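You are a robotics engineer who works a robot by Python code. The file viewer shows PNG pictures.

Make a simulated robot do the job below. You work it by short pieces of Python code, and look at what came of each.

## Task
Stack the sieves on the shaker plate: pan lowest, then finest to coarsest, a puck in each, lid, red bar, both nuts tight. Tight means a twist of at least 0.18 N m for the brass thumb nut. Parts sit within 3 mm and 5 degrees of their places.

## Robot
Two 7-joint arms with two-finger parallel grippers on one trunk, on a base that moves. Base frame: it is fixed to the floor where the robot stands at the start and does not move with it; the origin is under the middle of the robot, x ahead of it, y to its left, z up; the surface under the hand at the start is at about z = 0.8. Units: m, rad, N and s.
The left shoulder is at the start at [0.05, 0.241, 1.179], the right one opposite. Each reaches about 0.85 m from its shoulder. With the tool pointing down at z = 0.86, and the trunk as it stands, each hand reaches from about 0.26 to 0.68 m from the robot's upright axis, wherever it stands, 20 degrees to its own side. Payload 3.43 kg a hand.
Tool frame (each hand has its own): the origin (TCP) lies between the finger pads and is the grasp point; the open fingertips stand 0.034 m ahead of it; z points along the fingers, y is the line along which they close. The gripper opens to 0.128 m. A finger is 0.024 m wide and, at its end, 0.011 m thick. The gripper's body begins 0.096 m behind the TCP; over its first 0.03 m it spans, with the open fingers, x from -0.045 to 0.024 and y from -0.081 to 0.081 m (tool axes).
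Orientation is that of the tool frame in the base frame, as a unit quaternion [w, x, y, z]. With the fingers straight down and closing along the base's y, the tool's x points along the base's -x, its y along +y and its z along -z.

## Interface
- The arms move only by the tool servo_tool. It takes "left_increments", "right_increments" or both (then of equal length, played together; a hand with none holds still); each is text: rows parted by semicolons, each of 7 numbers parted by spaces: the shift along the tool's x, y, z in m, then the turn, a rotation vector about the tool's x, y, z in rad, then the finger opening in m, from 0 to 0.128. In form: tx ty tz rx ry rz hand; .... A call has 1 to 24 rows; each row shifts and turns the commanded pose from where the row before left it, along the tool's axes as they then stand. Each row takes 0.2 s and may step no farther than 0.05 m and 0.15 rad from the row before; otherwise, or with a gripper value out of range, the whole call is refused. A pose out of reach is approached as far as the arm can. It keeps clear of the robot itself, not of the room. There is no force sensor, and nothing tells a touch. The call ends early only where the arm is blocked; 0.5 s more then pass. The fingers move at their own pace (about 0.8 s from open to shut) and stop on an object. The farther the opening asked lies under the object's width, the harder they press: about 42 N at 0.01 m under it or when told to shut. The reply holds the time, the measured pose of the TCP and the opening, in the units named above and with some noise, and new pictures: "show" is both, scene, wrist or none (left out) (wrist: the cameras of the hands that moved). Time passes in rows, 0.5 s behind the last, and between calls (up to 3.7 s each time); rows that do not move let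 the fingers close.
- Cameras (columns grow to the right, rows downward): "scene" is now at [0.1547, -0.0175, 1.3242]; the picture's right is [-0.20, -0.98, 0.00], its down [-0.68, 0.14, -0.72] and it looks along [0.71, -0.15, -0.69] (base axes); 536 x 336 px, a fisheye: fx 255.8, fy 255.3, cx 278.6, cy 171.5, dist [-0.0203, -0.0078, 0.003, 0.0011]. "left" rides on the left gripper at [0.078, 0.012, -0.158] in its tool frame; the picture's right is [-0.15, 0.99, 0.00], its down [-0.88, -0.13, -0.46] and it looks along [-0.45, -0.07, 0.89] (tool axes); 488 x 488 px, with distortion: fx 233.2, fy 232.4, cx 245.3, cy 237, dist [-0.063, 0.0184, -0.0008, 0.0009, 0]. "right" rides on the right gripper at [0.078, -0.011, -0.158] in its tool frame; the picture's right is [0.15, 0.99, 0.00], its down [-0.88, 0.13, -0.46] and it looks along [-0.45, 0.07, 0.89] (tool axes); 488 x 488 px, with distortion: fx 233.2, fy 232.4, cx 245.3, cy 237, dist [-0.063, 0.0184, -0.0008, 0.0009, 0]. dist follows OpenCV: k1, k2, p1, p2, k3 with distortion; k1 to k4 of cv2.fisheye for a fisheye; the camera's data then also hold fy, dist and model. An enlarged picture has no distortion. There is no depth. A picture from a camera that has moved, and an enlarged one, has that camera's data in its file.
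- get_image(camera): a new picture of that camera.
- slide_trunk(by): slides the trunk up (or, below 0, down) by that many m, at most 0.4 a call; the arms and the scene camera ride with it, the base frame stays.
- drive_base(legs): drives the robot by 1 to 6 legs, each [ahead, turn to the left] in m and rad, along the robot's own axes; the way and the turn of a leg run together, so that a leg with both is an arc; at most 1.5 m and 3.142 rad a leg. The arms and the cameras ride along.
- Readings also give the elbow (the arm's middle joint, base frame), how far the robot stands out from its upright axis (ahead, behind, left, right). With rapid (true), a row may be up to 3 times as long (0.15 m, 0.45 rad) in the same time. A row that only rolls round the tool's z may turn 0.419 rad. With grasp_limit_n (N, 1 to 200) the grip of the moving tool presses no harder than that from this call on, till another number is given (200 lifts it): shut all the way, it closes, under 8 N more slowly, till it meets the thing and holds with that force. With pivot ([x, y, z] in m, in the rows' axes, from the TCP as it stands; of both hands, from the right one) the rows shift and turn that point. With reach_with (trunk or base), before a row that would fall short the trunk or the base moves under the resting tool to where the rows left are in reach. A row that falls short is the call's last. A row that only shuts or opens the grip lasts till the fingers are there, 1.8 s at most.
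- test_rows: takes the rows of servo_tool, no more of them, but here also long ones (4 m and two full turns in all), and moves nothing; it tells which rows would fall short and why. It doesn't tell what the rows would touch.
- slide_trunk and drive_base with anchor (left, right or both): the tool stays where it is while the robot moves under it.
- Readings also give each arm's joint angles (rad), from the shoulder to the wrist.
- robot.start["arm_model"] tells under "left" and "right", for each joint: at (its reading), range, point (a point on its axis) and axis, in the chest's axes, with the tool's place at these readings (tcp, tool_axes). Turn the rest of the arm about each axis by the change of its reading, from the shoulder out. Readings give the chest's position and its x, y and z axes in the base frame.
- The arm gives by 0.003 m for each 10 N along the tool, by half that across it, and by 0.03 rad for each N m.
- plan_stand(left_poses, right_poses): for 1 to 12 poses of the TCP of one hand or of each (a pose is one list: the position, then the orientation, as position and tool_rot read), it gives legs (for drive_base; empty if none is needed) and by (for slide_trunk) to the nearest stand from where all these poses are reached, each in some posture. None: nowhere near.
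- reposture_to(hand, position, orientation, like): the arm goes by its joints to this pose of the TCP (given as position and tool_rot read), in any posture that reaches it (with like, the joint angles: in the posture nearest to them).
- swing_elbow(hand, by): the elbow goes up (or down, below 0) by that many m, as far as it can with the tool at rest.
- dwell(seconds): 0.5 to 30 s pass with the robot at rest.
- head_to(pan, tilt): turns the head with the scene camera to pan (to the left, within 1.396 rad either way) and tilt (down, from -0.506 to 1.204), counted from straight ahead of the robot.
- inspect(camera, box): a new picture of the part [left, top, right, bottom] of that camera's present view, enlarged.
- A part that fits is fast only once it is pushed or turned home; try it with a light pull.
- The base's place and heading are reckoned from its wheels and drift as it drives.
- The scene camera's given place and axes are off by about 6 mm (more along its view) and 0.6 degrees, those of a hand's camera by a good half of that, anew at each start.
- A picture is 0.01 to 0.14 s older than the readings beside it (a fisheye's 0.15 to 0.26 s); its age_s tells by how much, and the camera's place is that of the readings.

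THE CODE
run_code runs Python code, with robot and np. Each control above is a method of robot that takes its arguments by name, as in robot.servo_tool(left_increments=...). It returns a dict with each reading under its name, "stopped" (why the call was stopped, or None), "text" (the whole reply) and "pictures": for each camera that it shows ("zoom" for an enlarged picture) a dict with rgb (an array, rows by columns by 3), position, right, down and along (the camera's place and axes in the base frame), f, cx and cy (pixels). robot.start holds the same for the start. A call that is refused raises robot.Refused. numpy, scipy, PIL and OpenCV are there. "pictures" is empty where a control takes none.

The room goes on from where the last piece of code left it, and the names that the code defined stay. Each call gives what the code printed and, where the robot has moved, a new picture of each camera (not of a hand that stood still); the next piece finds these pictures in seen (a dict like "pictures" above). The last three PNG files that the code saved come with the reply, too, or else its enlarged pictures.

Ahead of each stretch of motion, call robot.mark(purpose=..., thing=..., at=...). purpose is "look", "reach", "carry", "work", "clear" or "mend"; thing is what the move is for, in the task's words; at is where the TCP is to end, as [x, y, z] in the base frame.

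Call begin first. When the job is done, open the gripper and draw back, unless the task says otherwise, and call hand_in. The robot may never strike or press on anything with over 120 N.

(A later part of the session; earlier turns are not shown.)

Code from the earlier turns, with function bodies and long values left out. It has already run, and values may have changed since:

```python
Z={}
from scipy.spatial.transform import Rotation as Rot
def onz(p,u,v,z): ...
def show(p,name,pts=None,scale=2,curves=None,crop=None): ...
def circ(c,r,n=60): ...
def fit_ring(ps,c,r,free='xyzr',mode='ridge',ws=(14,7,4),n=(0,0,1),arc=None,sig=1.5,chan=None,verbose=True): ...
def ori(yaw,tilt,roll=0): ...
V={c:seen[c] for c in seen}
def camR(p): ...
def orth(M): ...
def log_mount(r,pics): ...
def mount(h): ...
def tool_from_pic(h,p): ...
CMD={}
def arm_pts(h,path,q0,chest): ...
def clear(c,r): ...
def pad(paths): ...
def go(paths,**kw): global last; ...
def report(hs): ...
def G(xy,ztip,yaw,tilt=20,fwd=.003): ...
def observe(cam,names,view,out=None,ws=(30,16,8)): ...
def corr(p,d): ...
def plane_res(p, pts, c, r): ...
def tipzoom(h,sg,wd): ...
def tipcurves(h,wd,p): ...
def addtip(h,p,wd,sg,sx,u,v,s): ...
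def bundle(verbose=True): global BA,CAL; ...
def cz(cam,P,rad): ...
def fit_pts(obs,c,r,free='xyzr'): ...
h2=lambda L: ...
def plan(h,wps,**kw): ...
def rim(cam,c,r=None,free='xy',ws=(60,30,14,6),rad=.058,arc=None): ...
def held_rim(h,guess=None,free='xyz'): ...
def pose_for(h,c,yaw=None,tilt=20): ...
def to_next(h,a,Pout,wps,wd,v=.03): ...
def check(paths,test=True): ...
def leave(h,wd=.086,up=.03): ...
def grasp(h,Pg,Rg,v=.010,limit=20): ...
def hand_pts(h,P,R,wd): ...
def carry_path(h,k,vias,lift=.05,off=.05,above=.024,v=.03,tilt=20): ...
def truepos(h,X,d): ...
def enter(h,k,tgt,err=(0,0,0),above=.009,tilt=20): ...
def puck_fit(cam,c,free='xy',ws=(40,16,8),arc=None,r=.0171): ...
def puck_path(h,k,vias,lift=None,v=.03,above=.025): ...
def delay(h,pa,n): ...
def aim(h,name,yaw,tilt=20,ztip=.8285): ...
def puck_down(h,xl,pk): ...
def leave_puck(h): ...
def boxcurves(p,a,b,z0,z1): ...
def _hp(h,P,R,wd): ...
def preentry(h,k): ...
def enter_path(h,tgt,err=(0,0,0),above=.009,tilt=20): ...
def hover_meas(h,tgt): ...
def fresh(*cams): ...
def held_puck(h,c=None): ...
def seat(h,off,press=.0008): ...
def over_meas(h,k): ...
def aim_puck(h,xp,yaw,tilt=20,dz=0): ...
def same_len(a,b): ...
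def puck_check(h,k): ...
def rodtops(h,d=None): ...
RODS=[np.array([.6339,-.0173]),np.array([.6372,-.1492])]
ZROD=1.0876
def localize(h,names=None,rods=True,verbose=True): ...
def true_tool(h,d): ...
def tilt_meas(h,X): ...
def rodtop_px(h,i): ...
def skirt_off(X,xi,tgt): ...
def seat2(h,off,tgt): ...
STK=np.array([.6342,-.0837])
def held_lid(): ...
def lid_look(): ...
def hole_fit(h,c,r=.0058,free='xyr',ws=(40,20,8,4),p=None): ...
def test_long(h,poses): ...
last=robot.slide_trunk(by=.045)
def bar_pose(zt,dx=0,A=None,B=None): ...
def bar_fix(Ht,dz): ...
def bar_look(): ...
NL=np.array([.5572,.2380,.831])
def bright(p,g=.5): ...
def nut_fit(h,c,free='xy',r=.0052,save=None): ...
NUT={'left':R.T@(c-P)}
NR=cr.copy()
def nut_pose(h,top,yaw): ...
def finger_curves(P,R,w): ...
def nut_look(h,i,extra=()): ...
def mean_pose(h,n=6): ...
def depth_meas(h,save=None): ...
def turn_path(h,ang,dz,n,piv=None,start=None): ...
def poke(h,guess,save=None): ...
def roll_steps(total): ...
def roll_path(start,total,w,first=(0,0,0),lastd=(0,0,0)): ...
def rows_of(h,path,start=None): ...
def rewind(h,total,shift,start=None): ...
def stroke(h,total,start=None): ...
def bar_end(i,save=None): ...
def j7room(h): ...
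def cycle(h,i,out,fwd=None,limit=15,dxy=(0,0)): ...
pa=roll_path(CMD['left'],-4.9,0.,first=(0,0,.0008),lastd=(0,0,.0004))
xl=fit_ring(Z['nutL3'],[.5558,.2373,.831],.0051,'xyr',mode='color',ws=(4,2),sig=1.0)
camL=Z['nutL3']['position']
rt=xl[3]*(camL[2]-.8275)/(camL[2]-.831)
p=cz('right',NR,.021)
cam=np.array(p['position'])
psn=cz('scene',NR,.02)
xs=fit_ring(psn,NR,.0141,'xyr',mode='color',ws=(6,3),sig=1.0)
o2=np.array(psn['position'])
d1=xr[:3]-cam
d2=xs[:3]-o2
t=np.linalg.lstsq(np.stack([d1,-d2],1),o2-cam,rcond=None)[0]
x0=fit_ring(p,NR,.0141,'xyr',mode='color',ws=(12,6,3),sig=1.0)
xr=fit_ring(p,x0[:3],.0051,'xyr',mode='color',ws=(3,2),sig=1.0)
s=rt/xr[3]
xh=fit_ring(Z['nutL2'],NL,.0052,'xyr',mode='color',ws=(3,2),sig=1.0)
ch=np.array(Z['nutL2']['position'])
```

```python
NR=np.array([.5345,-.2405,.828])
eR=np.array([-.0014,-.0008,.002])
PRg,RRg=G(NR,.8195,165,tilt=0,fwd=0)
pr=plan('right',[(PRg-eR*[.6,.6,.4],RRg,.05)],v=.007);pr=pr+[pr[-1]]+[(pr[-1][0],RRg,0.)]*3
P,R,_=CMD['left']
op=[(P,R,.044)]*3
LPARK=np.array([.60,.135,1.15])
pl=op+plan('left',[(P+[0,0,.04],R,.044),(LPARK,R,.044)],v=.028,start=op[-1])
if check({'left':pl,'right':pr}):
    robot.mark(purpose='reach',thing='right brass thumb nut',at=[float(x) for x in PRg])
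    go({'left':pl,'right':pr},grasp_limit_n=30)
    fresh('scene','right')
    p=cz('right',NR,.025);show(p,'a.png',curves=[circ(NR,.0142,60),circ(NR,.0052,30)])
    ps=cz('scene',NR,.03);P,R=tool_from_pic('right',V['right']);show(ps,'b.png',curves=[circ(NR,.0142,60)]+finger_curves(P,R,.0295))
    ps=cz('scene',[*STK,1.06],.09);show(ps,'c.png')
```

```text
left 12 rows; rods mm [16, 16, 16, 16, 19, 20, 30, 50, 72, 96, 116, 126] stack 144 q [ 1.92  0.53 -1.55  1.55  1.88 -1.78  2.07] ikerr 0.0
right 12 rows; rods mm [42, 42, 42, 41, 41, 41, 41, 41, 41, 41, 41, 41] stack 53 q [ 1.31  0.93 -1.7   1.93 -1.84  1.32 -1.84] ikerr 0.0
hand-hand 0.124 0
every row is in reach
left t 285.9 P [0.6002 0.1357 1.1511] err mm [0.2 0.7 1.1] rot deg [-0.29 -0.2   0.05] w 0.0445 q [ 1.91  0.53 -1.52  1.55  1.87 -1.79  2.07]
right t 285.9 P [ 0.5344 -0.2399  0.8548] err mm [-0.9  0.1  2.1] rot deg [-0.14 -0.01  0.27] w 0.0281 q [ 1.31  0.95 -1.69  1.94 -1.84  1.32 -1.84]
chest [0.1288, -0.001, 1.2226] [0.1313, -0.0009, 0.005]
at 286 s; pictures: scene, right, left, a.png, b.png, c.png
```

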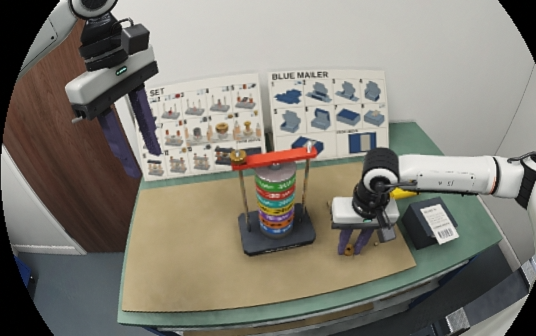

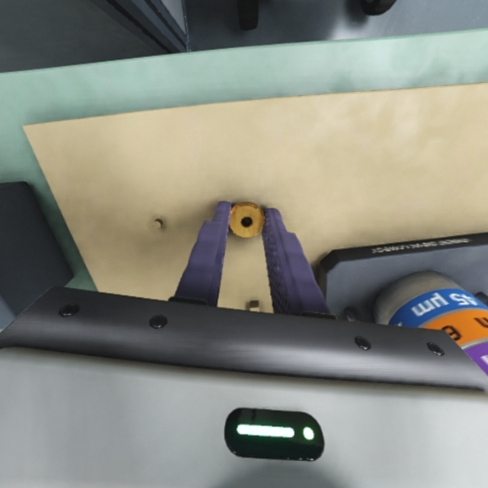

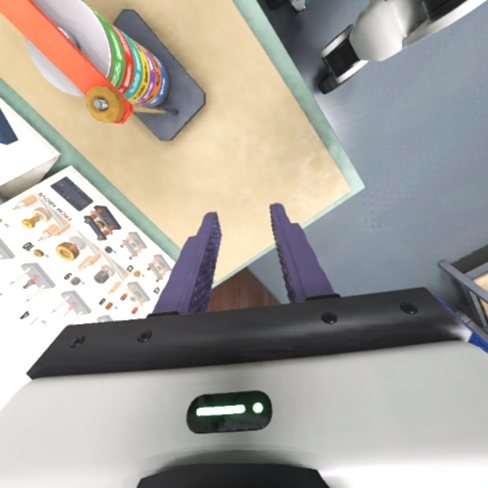

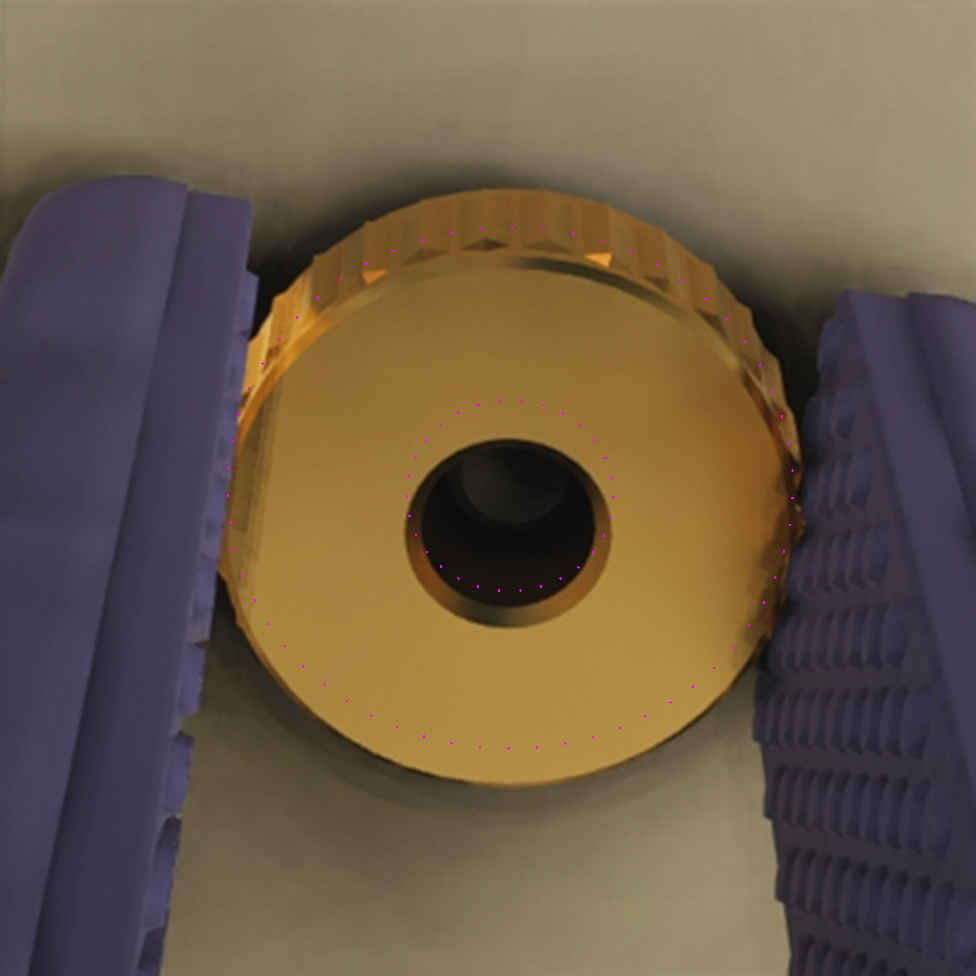

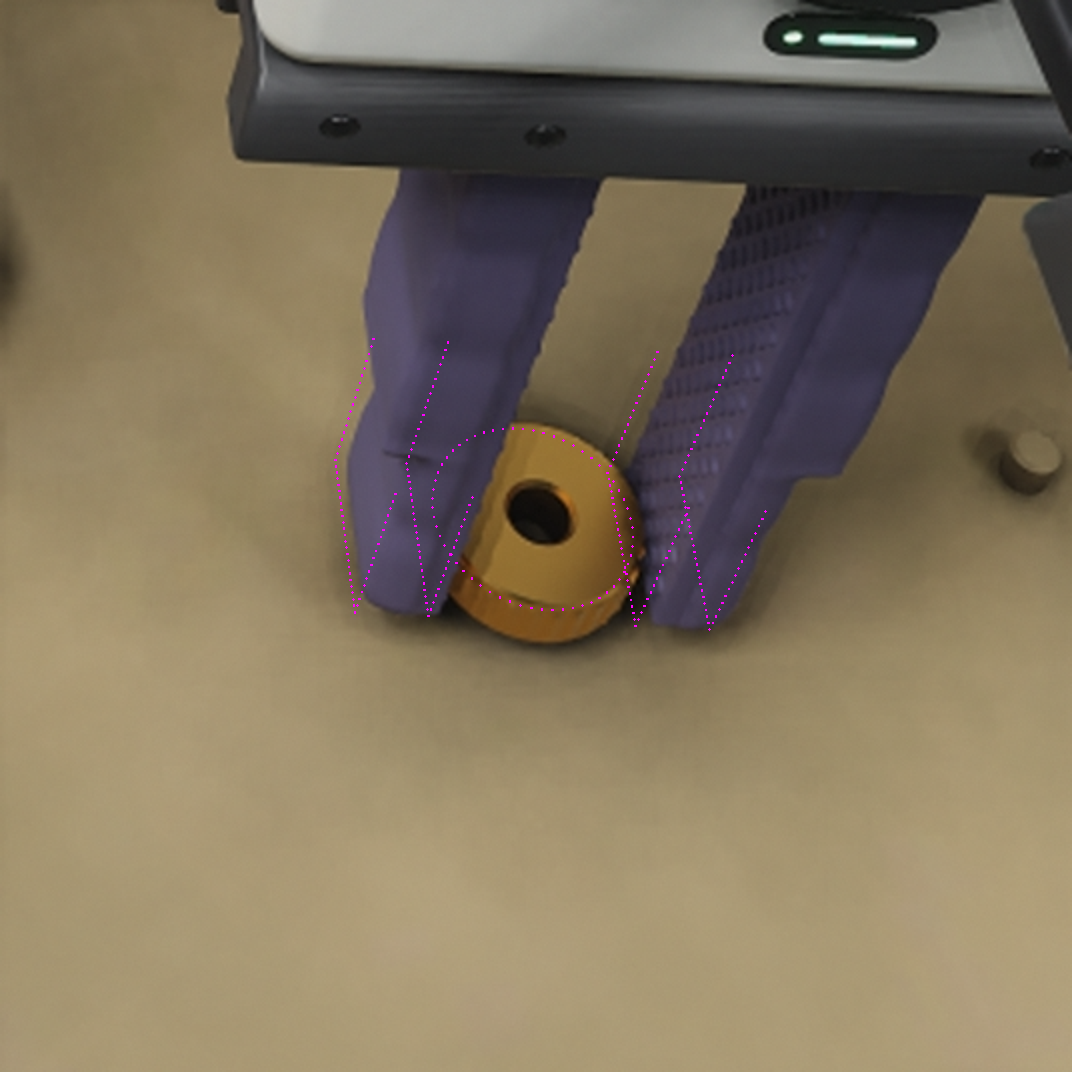

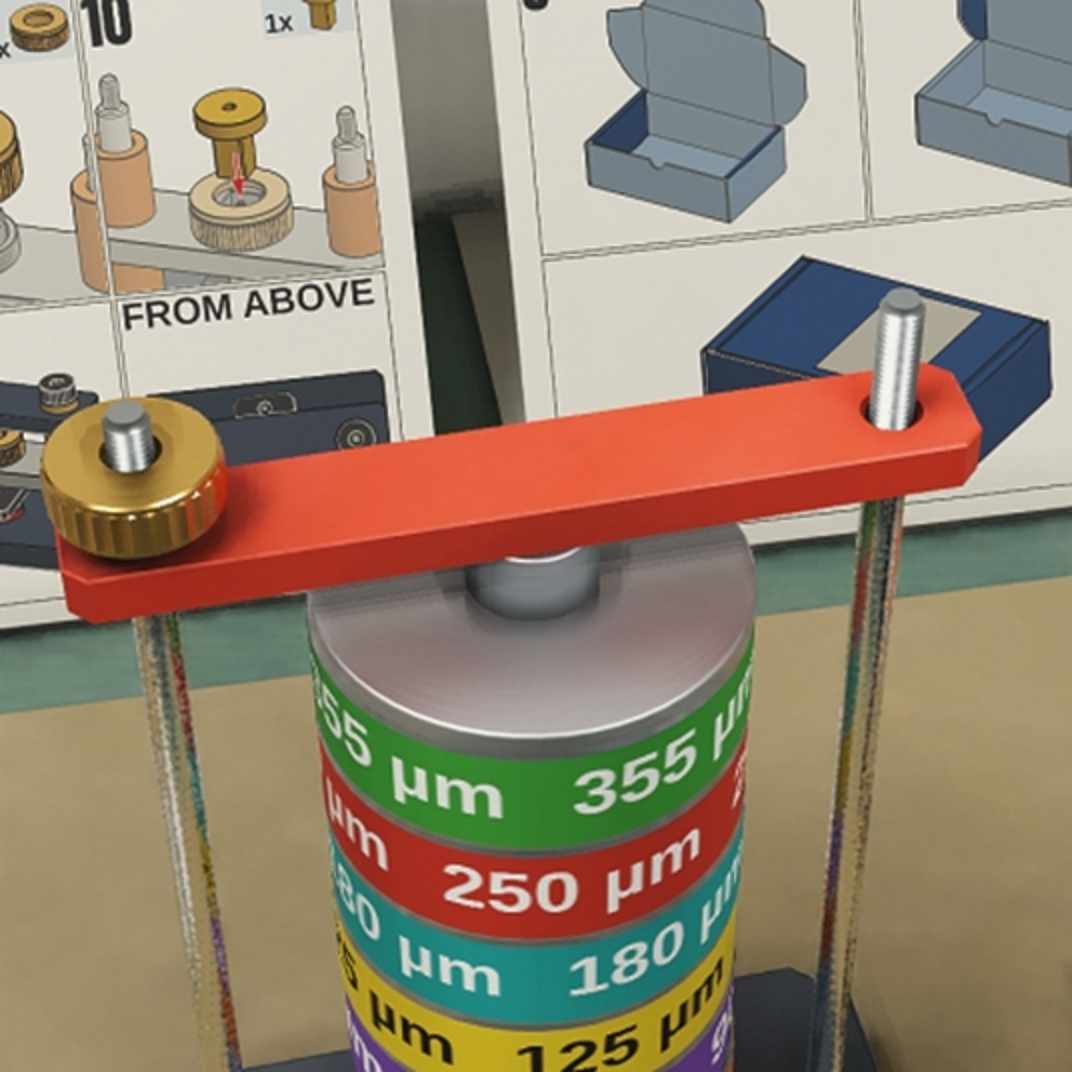

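```python
p=cz('right',NR,.025);P,R=tool_from_pic('right',V['right'])
xr=fit_ring(p,onz(p,508/2,533/2,.828),.0052,'xyr',mode='color',ws=(3,2),sig=1.0)
cam=np.array(p['position']);s=.0052/xr[3];cc=cam+(xr[:3]-cam)*s
print(xr[3],cc,(R.T@(cc-P)*1e3).round(2),(R.T@(xr[:3]-P)*1e3).round(2))
NUT['right']=R.T@(cc-P)
YR0=212
hov=np.array([*RODS[1],ZROD+.016+.045])
Ph,Rh=nut_pose('right',hov,YR0)
P0,R0,_=CMD['right']
wps=[(P0+[0,0,.04],R0,0),(np.array([.545,-.24,1.08]),ori(190,0,180),0),(np.array([.585,-.205,1.172]),ori(203,0,180),0),(Ph,Rh,0)]
pr=[(P0+[0,0,.005],R0,0)];pr+=plan('right',wps,v=.033,w=.14,start=pr[0])
ok=check({'right':pr})
```

```text
ring [ 0.5365 -0.2408  0.828   0.0052  0.      0.    ] n 120 med 0.03 in 1.0
0.005215151332658897 [ 0.53631104 -0.24080428  0.82851643] [-2.06 -0.35 26.3 ] [-2.28 -0.31 26.82]
right 15 rows; rods mm [41, 41, 41, 42, 44, 49, 66, 89, 94, 80, 71, 64, 53, 48, 49] stack 50 q [ 1.85  0.47 -1.4   1.34 -1.38  1.92 -2.77] ikerr 0.0
hand-hand 0.128 14
every row is in reach
at 286 s; pictures: scene, 956_zoom.png
```

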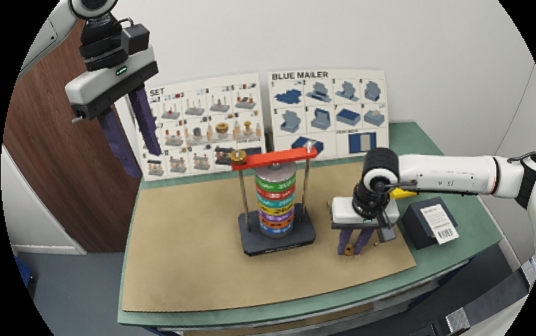

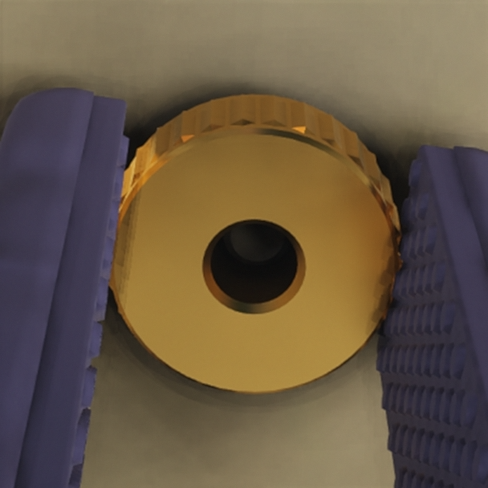

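```python
robot.mark(purpose='carry',thing='right brass thumb nut',at=[float(x) for x in Ph])
go({'right':pr})
fresh('scene','right')
P,R=tool_from_pic('right',V['right']);c=P+R@NUT['right']
p=cz('right',c+[0,0,-.015],.035);Z['t1']=p;show(p,'a.png',curves=[circ(c,.0052,40),circ([*RODS[1],ZROD],.003,30)])
ps=cz('scene',[*RODS[1],1.118],.045);Z['t2']=ps;show(bright(ps,.8),'b.png',curves=[circ(c,.0142,60),circ(c-[0,0,.010],.015,60),circ([*RODS[1],ZROD],.003,30)])
print(last['text'])
```

```text
right t 289.4 P [ 0.635  -0.1487  1.1786] err mm [-0.2  1.3  3.7] rot deg [-0.37 -0.01  0.17] w 0.0282 q [ 1.93  0.48 -1.52  1.35 -1.3   1.85 -2.79]
chest [0.1293, -0.0003, 1.2261] [0.1312, -0.0009, 0.005]
time_s: 289.4
left_position: [0.5999, 0.1369, 1.151]
left_tool_rot: [-0.002, -0.486, 0.874, 0.0]
left_width: 0.0445
left_joint angles: [1.922, 0.534, -1.548, 1.553, 1.878, -1.773, 2.07]
left_elbow: [0.4368, 0.3819, 1.3206]
right_position: [0.635, -0.1497, 1.1787]
right_tool_rot: [0.0, -0.278, 0.961, -0.002]
right_width: 0.0282
right_joint angles: [1.934, 0.476, -1.522, 1.346, -1.3, 1.852, -2.787]
right_elbow: [0.4456, -0.3649, 1.3284]
right joints allow a turn about the tool's z of: [6.109, -0.175]
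trunk travel left (down, up): [-0.395, 0.006]
robot x, y, heading: [0.1312, -0.0009, 0.005]
stands out: [0.561, 0.28, 0.443, 0.43]
chest position: [0.1293, -0.0003, 1.2261]
chest axes: [[1.0, 0.0018, 0.0], [-0.0018, 1.0, 0.0], [0.0, 0.0, 1.0]]
head pan, tilt: [-0.204, 0.763]
at 289 s; pictures: scene, right, a.png, b.png
```

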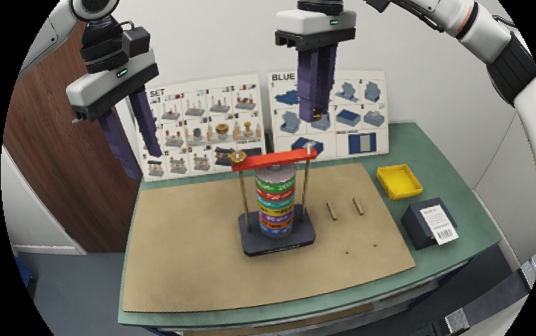

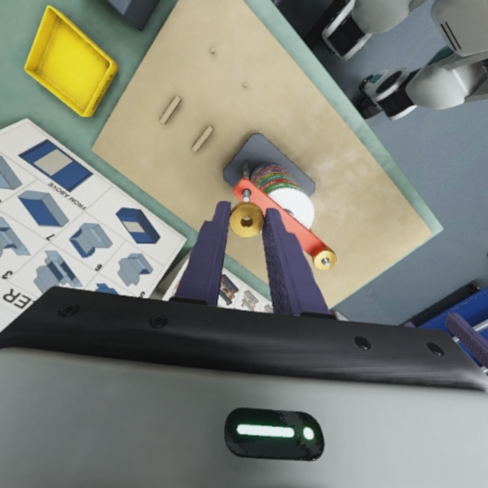

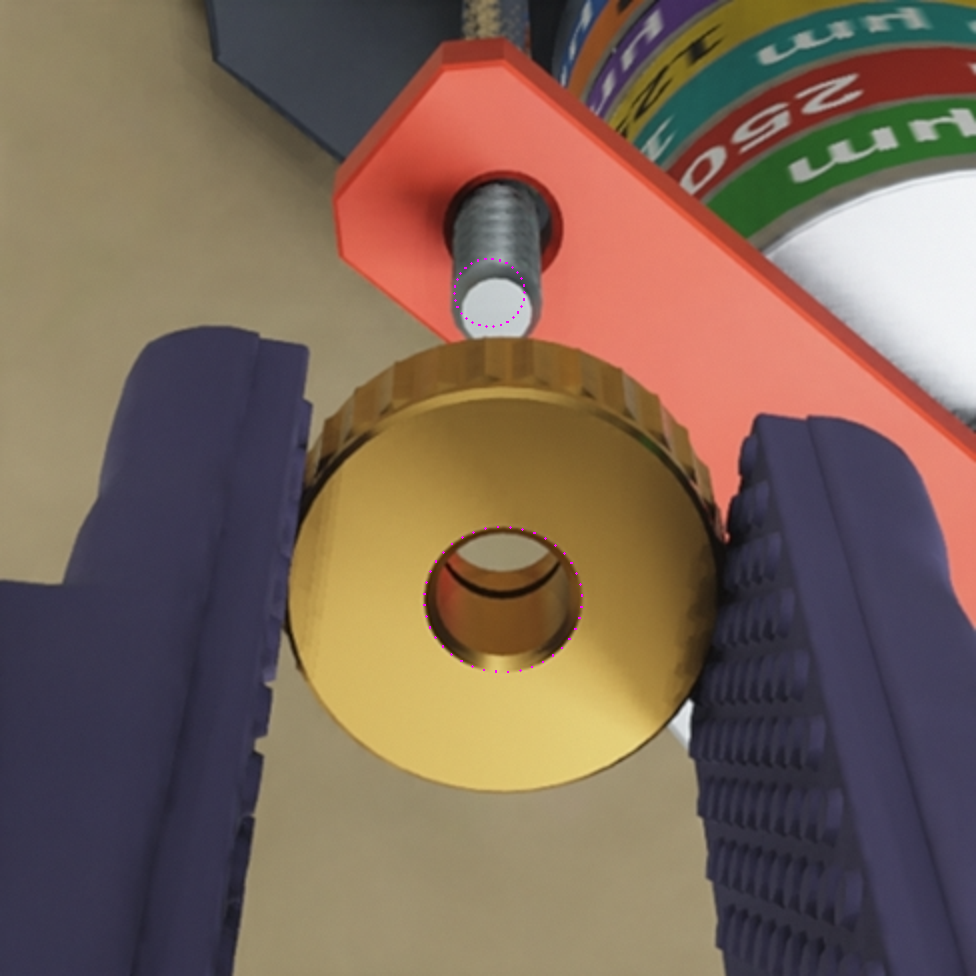

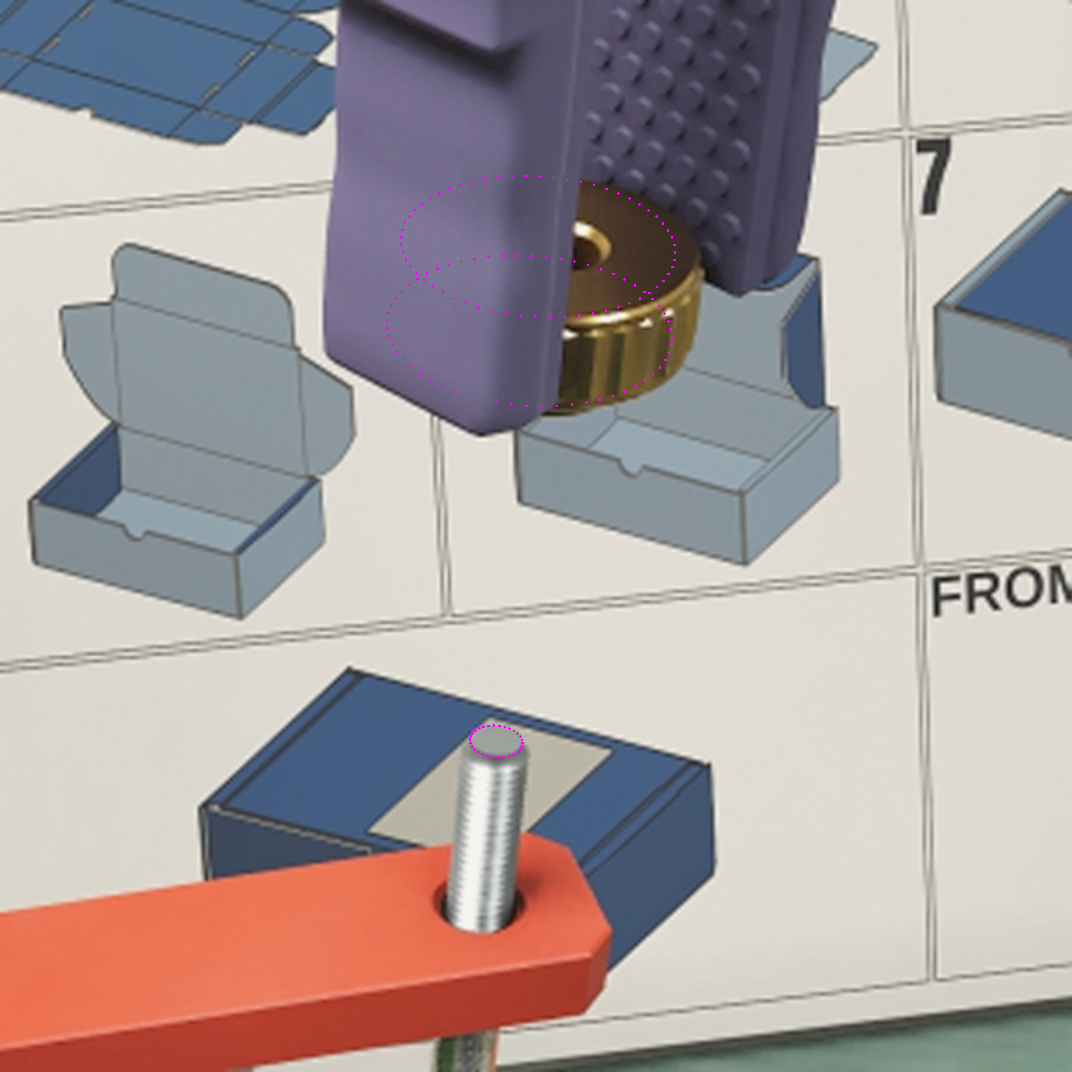

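```python
p=Z['t1']
rt_=fit_ring(p,onz(p,497/2,312/2,ZROD),.00305,'xy',mode='down',ws=(4,2),sig=1.0)
d=localize('right')
print('reported nut',c.round(4),'hand-cam nut',(c[:2]-(rt_[:2]-RODS[1])).round(4),truepos('right',c,d).round(4))
ps=Z['t2']
xs=fit_ring(ps,c+[-.001,-.002,0],.0142,'xy',mode='color',ws=(4,2),sig=1.0,arc=[(165,325)]);print('scene nut at that z',xs[:3].round(4),'rod',RODS[1])
show(bright(ps,.8),'a.png',curves=[circ(xs[:3],.0142,90),circ(xs[:3],.0052,40)])
```

```text
ring [ 0.6381 -0.1476  1.0876  0.0031  0.      0.    ] n 96 med 0.23 in 0.98
  localized on [] [0, 1] [-0.5 -1.  -0.6] [ 0.07 -0.01 -0.02] rms 0.37 rod res [ 0.1 -0.1 -0.   0.2]
reported nut [ 0.637  -0.148   1.1523] hand-cam nut [ 0.636  -0.1496] [ 0.6363 -0.1493  1.1523]
  ring [ 0.6367 -0.1501  1.1523  0.0142  0.      0.    ] n 33 med 0.07 in 1.0
scene nut at that z [ 0.6367 -0.1501  1.1523] rod [ 0.6372 -0.1492]
at 289 s; pictures: a.png
```

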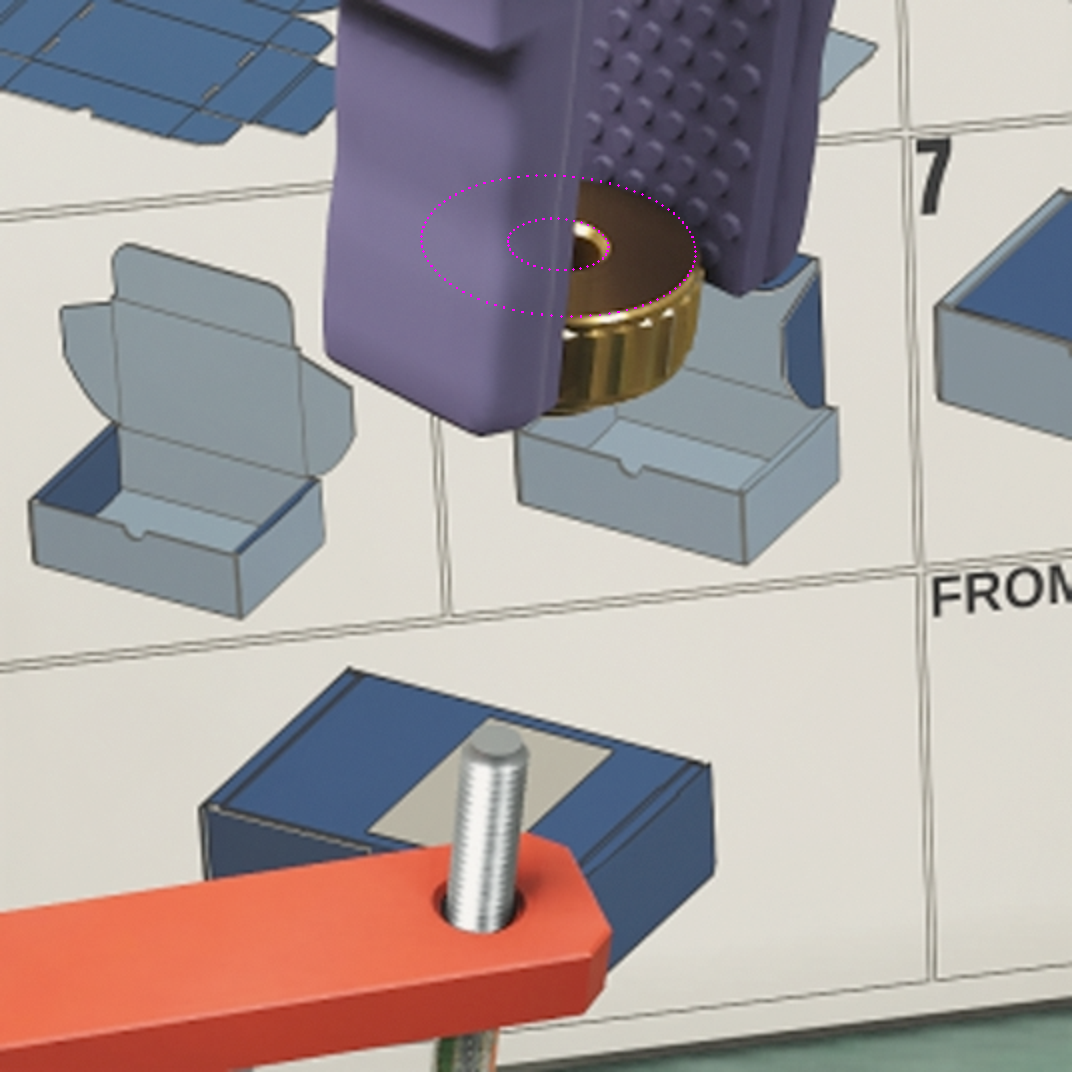

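```python
Pc,Rc,_=CMD['right']
Rc2=Rot.from_rotvec(np.radians([.25,0,0])).as_matrix()@Rc
P1=Pc+[.0007,.0007,-.044]
pr=plan('right',[(P1,Rc2,0)],v=.010)
robot.mark(purpose='carry',thing='right brass thumb nut',at=[float(x) for x in P1])
go({'right':pr+[pr[-1]]})
ps,p,c=nut_look('right',1)
xs=fit_ring(ps,c+[-.0005,-.002,0],.0142,'xy',mode='color',ws=(6,4,2),sig=1.0,arc=[(165,325)]);print('scene nut at that z',xs[:3].round(4),'rod',RODS[1])
show(bright(ps,.8),'a.png',curves=[circ(xs[:3],.0142,90),circ(xs[:3],.0052,40),circ([*RODS[1],1.0635],.0056,40)])
```

```text
right t 291.0 P [ 0.6343 -0.1477  1.1328] err mm [-1.7  1.6  1.9] rot deg [-0.13 -0.16  0.15] w 0.0282 q [ 1.86  0.52 -1.54  1.44 -1.34  1.77 -2.75]
chest [0.1293, -0.0004, 1.2261] [0.1313, -0.0009, 0.005]
nut top (reported) [ 0.6363 -0.1468  1.1065]
  ring [ 0.637  -0.1495  1.1065  0.0142  0.      0.    ] n 39 med 0.09 in 0.95
scene nut at that z [ 0.637  -0.1495  1.1065] rod [ 0.6372 -0.1492]
at 291 s; pictures: scene, right, b.png, a.png
```

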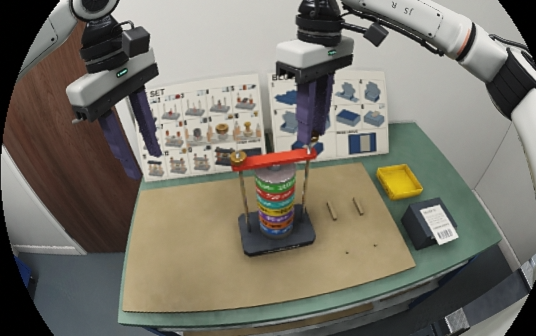

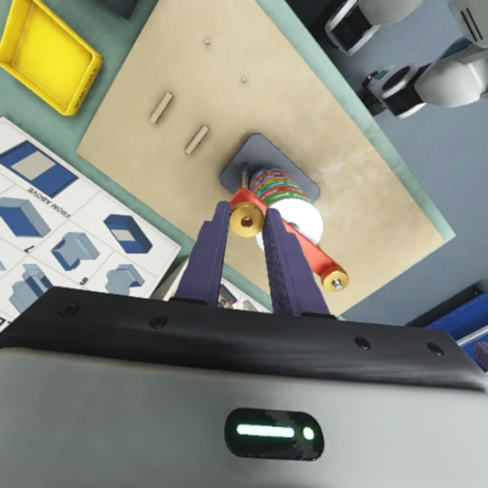

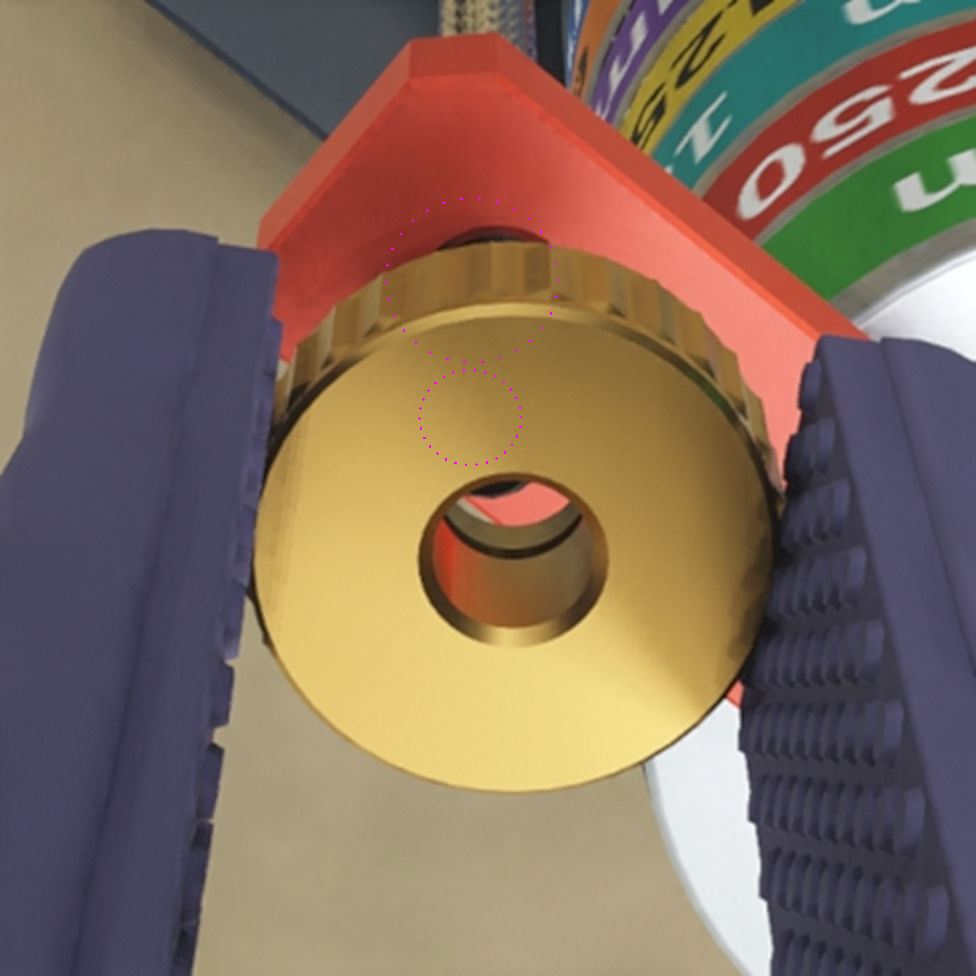

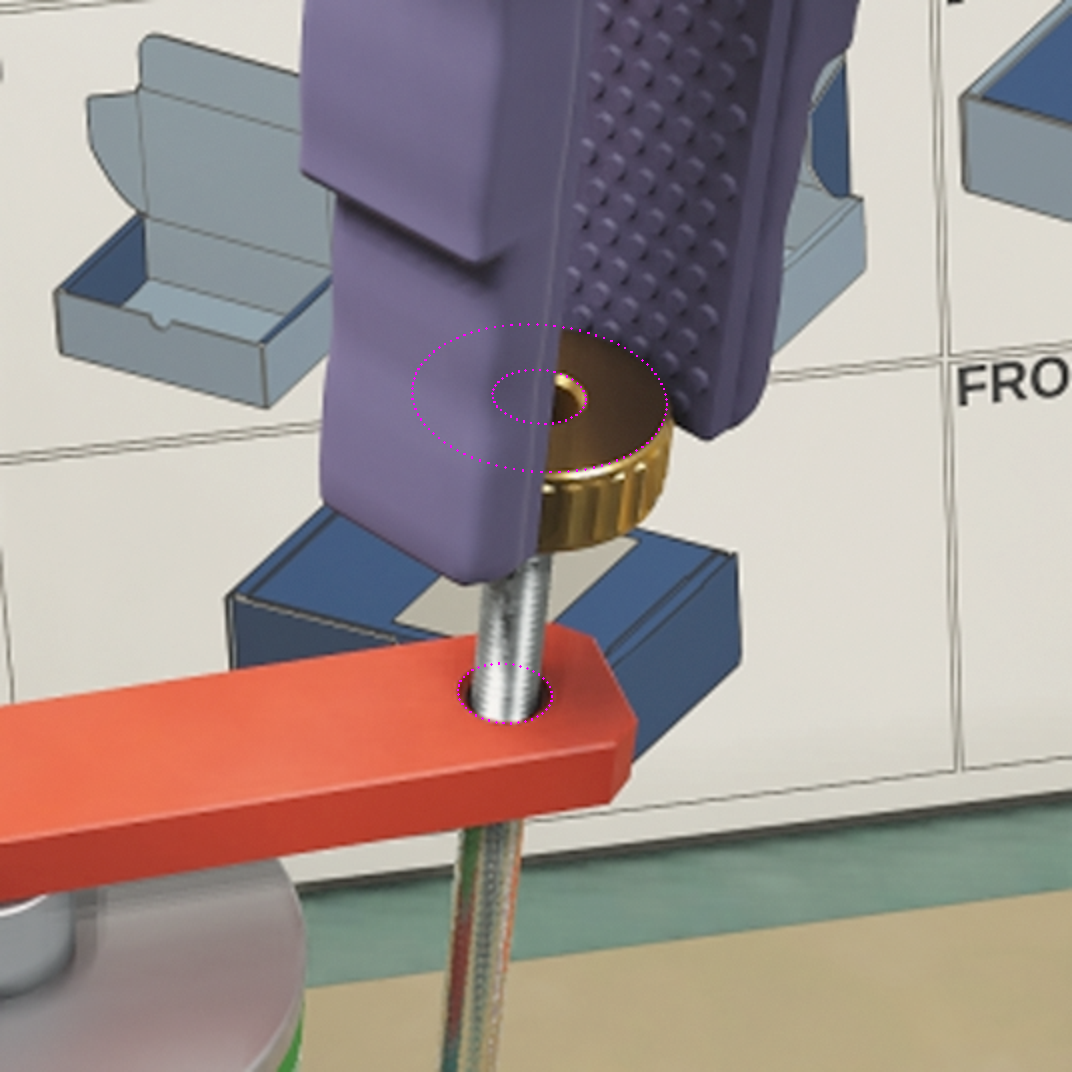

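```python
Pc,Rc,_=CMD['right']
dxy=np.array([.0015,-.0006,0])
pr=[(Pc+dxy+[0,0,-z],Rc,0) for z in (.001,.003,.0055,.008,.008)]
robot.mark(purpose='carry',thing='right brass thumb nut',at=[float(x) for x in pr[-1][0]])
go({'right':pr})
ps,p,c=nut_look('right',1)
```

```text
right t 292.1 P [ 0.6367 -0.149   1.1262] err mm [-0.8  0.9  3.3] rot deg [-0.15 -0.17  0.3 ] w 0.0282 q [ 1.84  0.52 -1.54  1.44 -1.35  1.76 -2.76]
chest [0.1293, -0.0004, 1.2261] [0.1313, -0.0009, 0.005]
nut top (reported) [ 0.6387 -0.1482  1.0999]
at 292 s; pictures: scene, right, a.png, b.png
```

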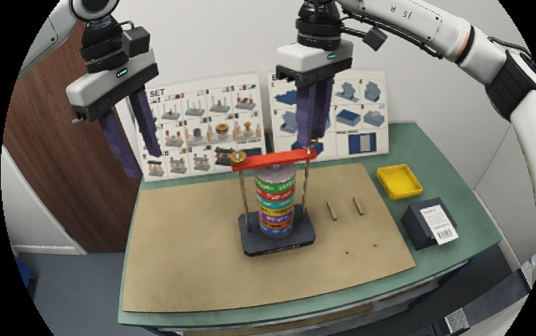

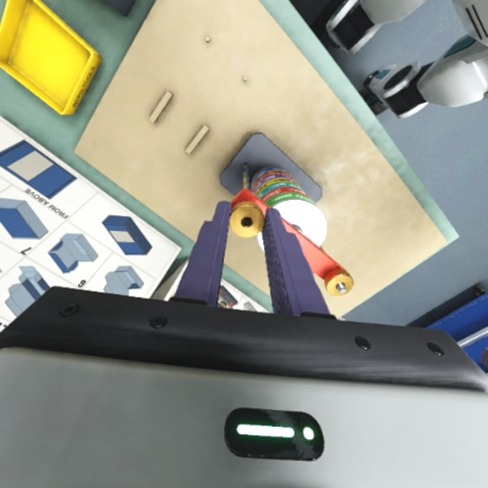

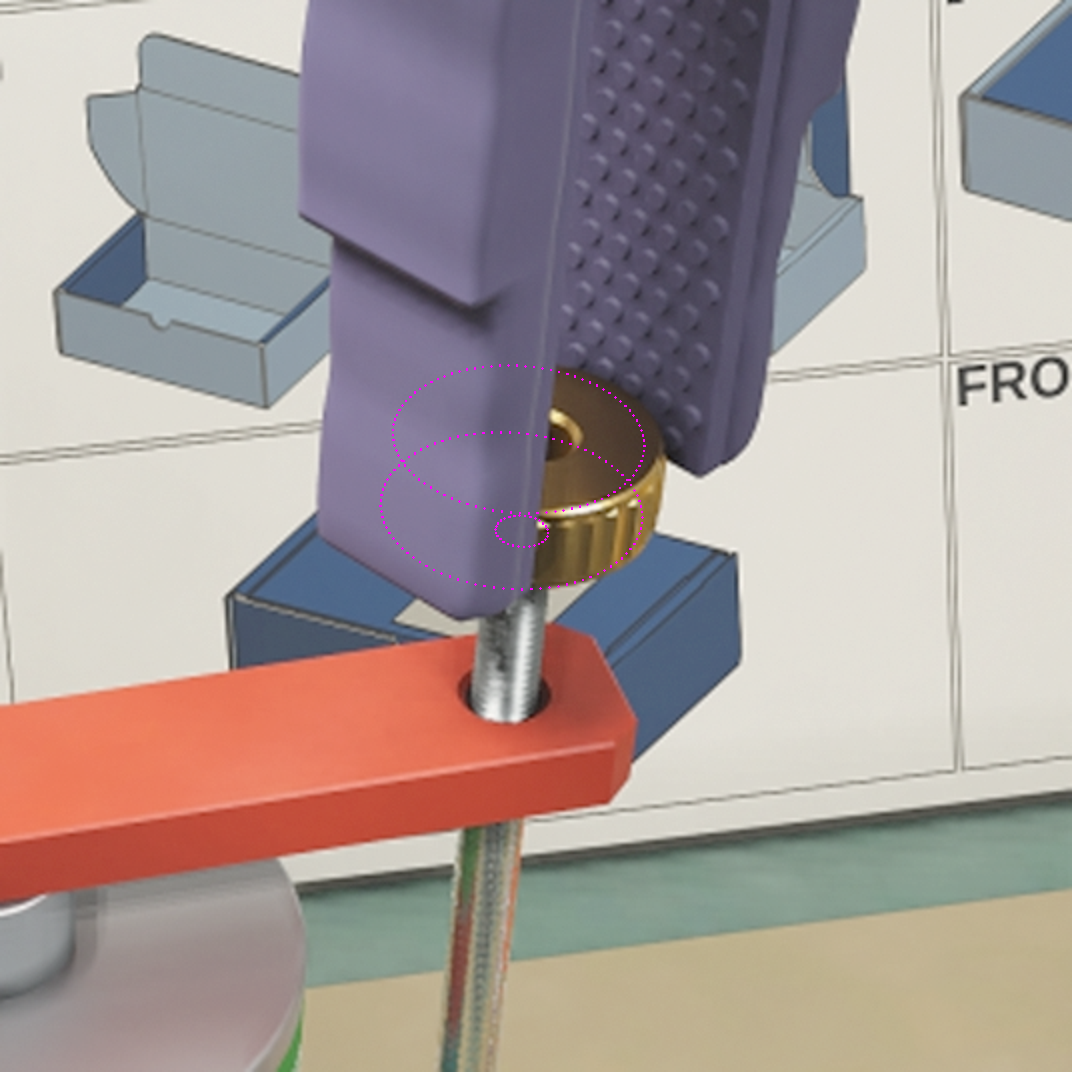

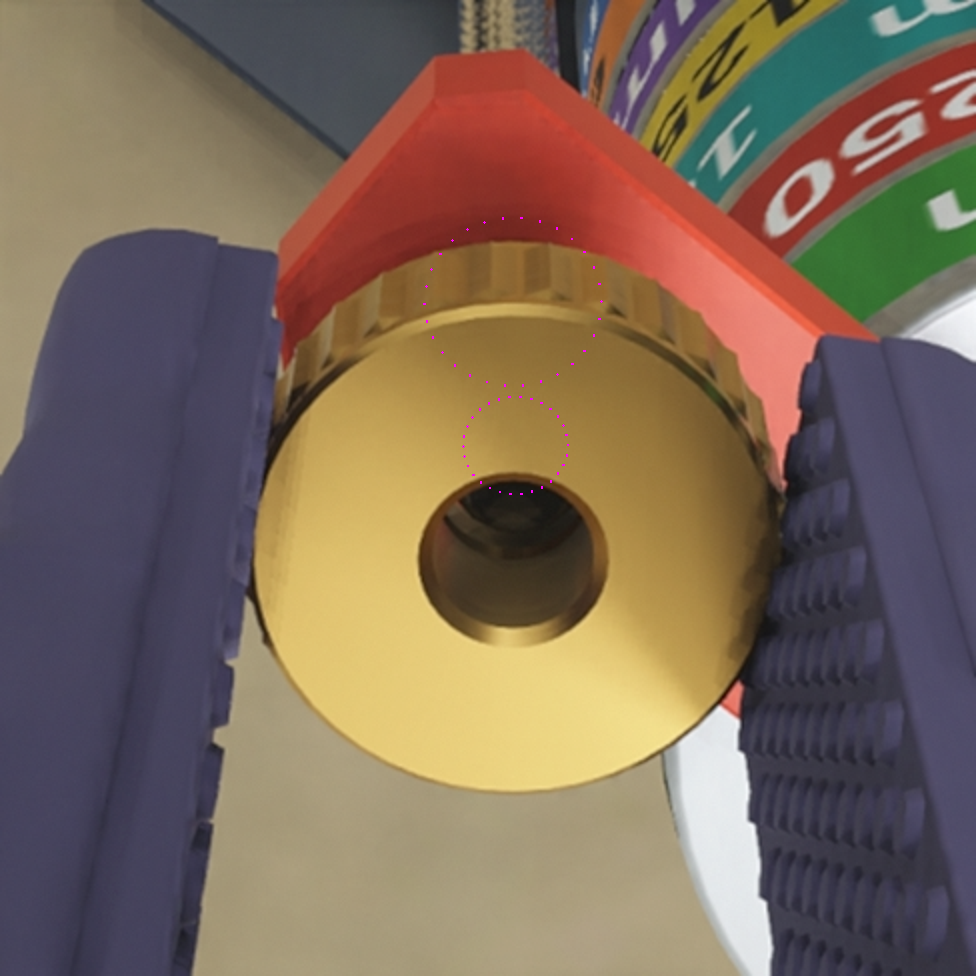

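```python
robot.mark(purpose='carry',thing='right brass thumb nut',at=[float(x) for x in CMD['right'][0]-[0,0,.019]])
for dz in (.004,.014):
    Pc,Rc,_=CMD['right'];P1=Pc+[0,0,-dz]
    go({'right':plan('right',[(P1,Rc,0)],n=2 if dz<.005 else 5)})
    e=(tool_from_pic('right',V['right'])[0][2]+last['right_position'][2])/2-P1[2];print('z err',round(e*1e3,1))
    if e>.0042: break
ps,p,c=nut_look('right',1)
```

```text
right t 293.3 P [ 0.6373 -0.149   1.1211] err mm [-0.2  0.9  2.2] rot deg [-0.01 -0.03  0.35] w 0.0282 q [ 1.84  0.52 -1.55  1.44 -1.36  1.75 -2.76]
chest [0.1291, -0.0002, 1.2261] [0.1312, -0.0009, 0.005]
z err 2.2
right t 294.5 P [ 0.636  -0.1481  1.1089] err mm [-1.5  1.8  4. ] rot deg [0.04 0.11 0.28] w 0.0282 q [ 1.82  0.53 -1.55  1.46 -1.37  1.73 -2.76]
chest [0.1295, -0.0001, 1.2253] [0.1312, -0.0009, 0.005]
z err 4.4
nut top (reported) [ 0.6378 -0.1472  1.0826]
at 295 s; pictures: scene, right, a.png, b.png
```

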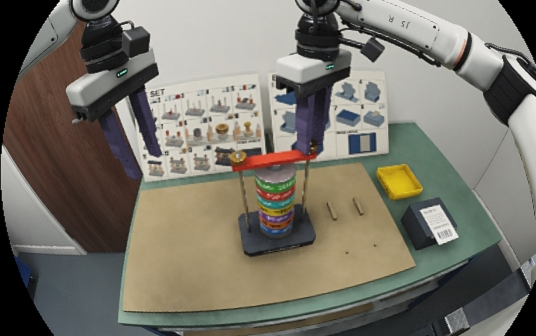

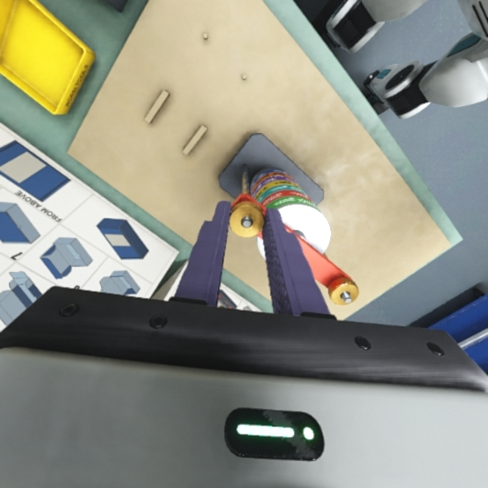

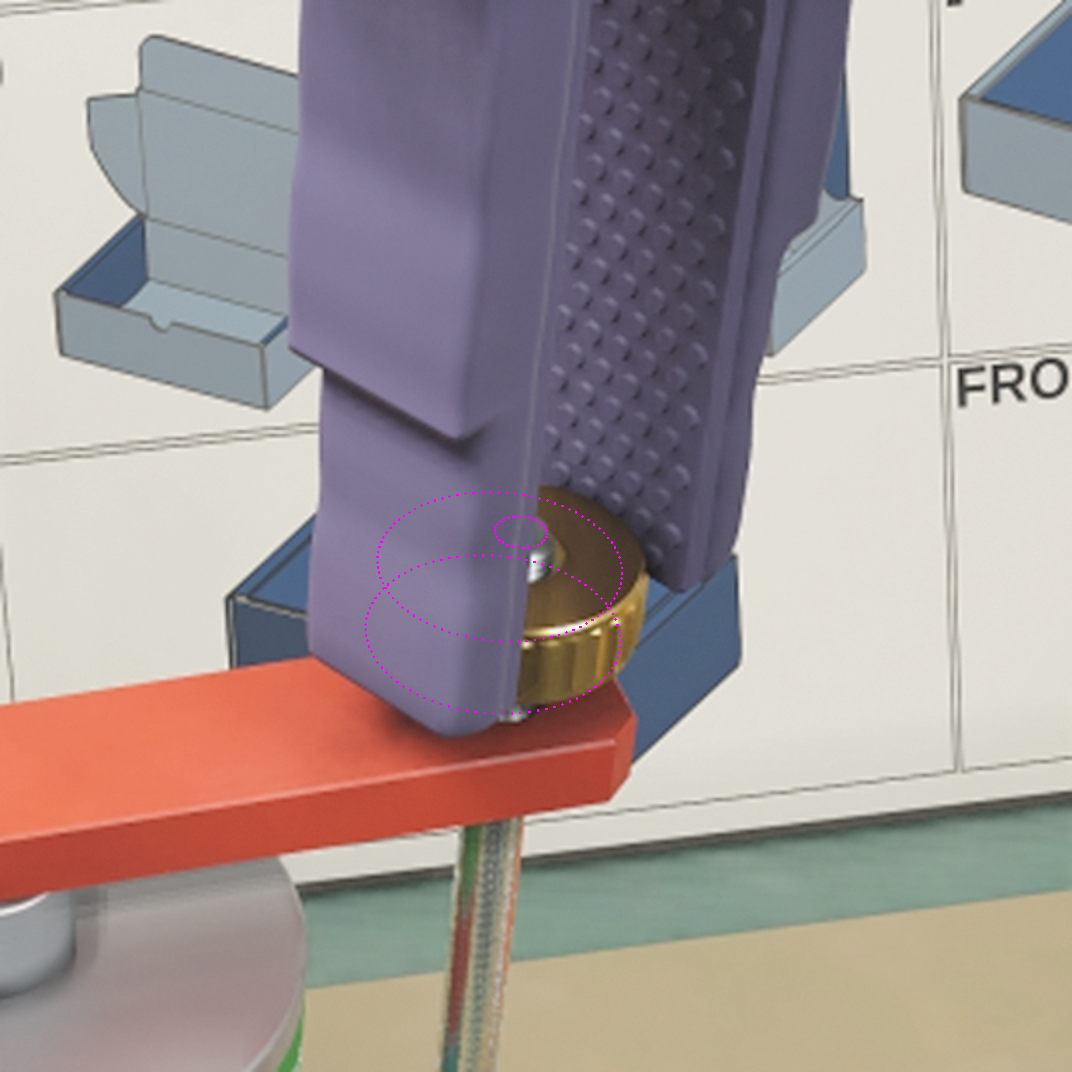

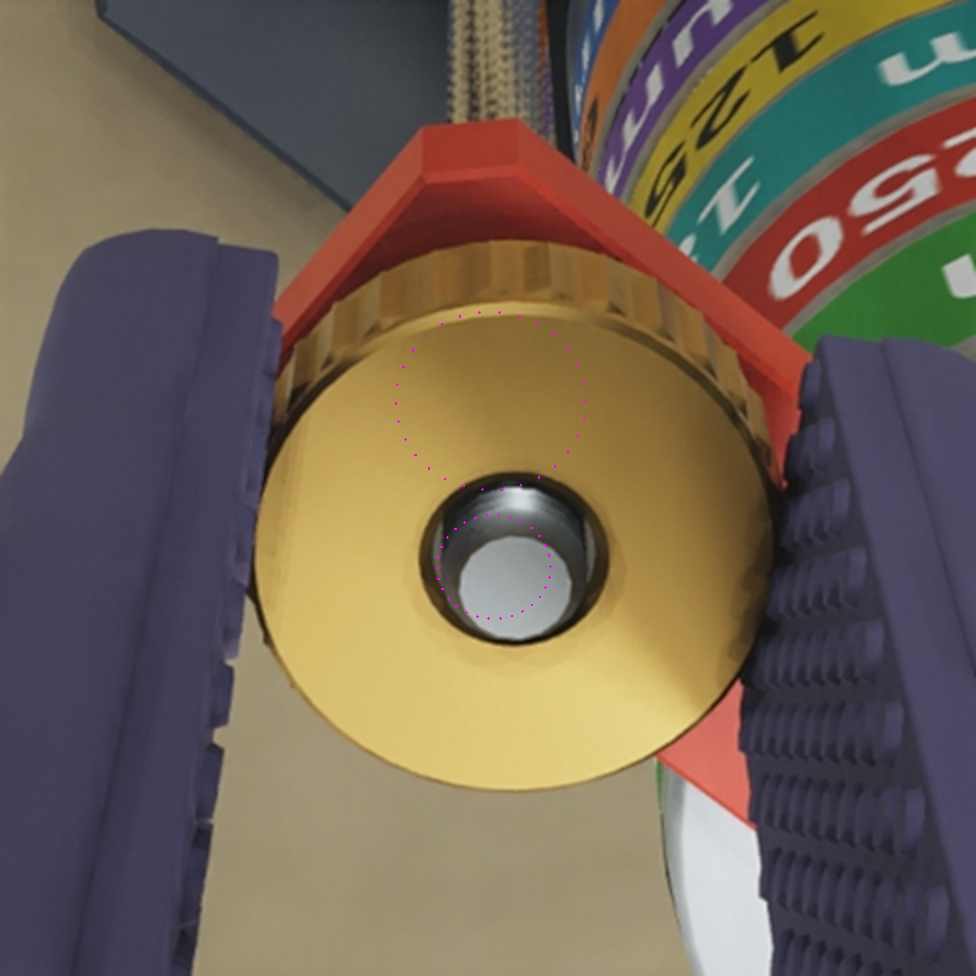

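```python
OUTR=poke('right',.0037)
print(robot.test_rows(right_increments=';'.join(['0 0 0 0 0 0.4 0']*14+['0 0 0 0 0 0.25 0']))['text'])
PIVR=[-.0016,0,0]
pa=turn_path('right',5.8,-.0006,40,PIVR)
robot.mark(purpose='work',thing='right brass thumb nut',at=[float(x) for x in pa[-1][0]])
go({'right':pa[:20]})
fresh('right');o=poke('right',.0043,'b.png');print(last['right_position'])
if not last['stopped'] and o>OUTR+.0002:
    go({'right':pa[20:]})
    fresh('right');o=poke('right',.0049,'b.png');print(last['right_position'])
OUTR=o
fresh('scene');ps=cz('scene',[*STK,1.06],.09);show(ps,'a.png')
```

```text
rod stands out 3.76 mm; nut in tool [-2.   -0.34 26.3 ]
every row is in reach
right t 298.9 P [ 0.638  -0.1473  1.1094] err mm [-1.9  0.6  4.8] rot deg [0.04 0.07 0.34] w 0.0282 q [ 1.96  0.51 -1.77  1.44 -1.23  1.61  0.1 ]
chest [0.1293, -0.0013, 1.2237] [0.1313, -0.0008, 0.005]
  rod stands out 4.30 mm; nut in tool [-1.98 -0.38 26.3 ]
[0.6379, -0.1486, 1.1095]
right t 303.2 P [ 0.6366 -0.1492  1.1078] err mm [-1.4  1.2  3.5] rot deg [ 0.25 -0.27  0.32] w 0.0282 q [ 2.19  0.44 -2.13  1.46 -0.98  1.4   2.91]
chest [0.1295, -0.0013, 1.224] [0.1313, -0.0008, 0.005]
  rod stands out 5.04 mm; nut in tool [-2.24 -0.33 26.3 ]
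[0.6362, -0.1506, 1.1086]
at 303 s; pictures: scene, right, b.png, a.png
```

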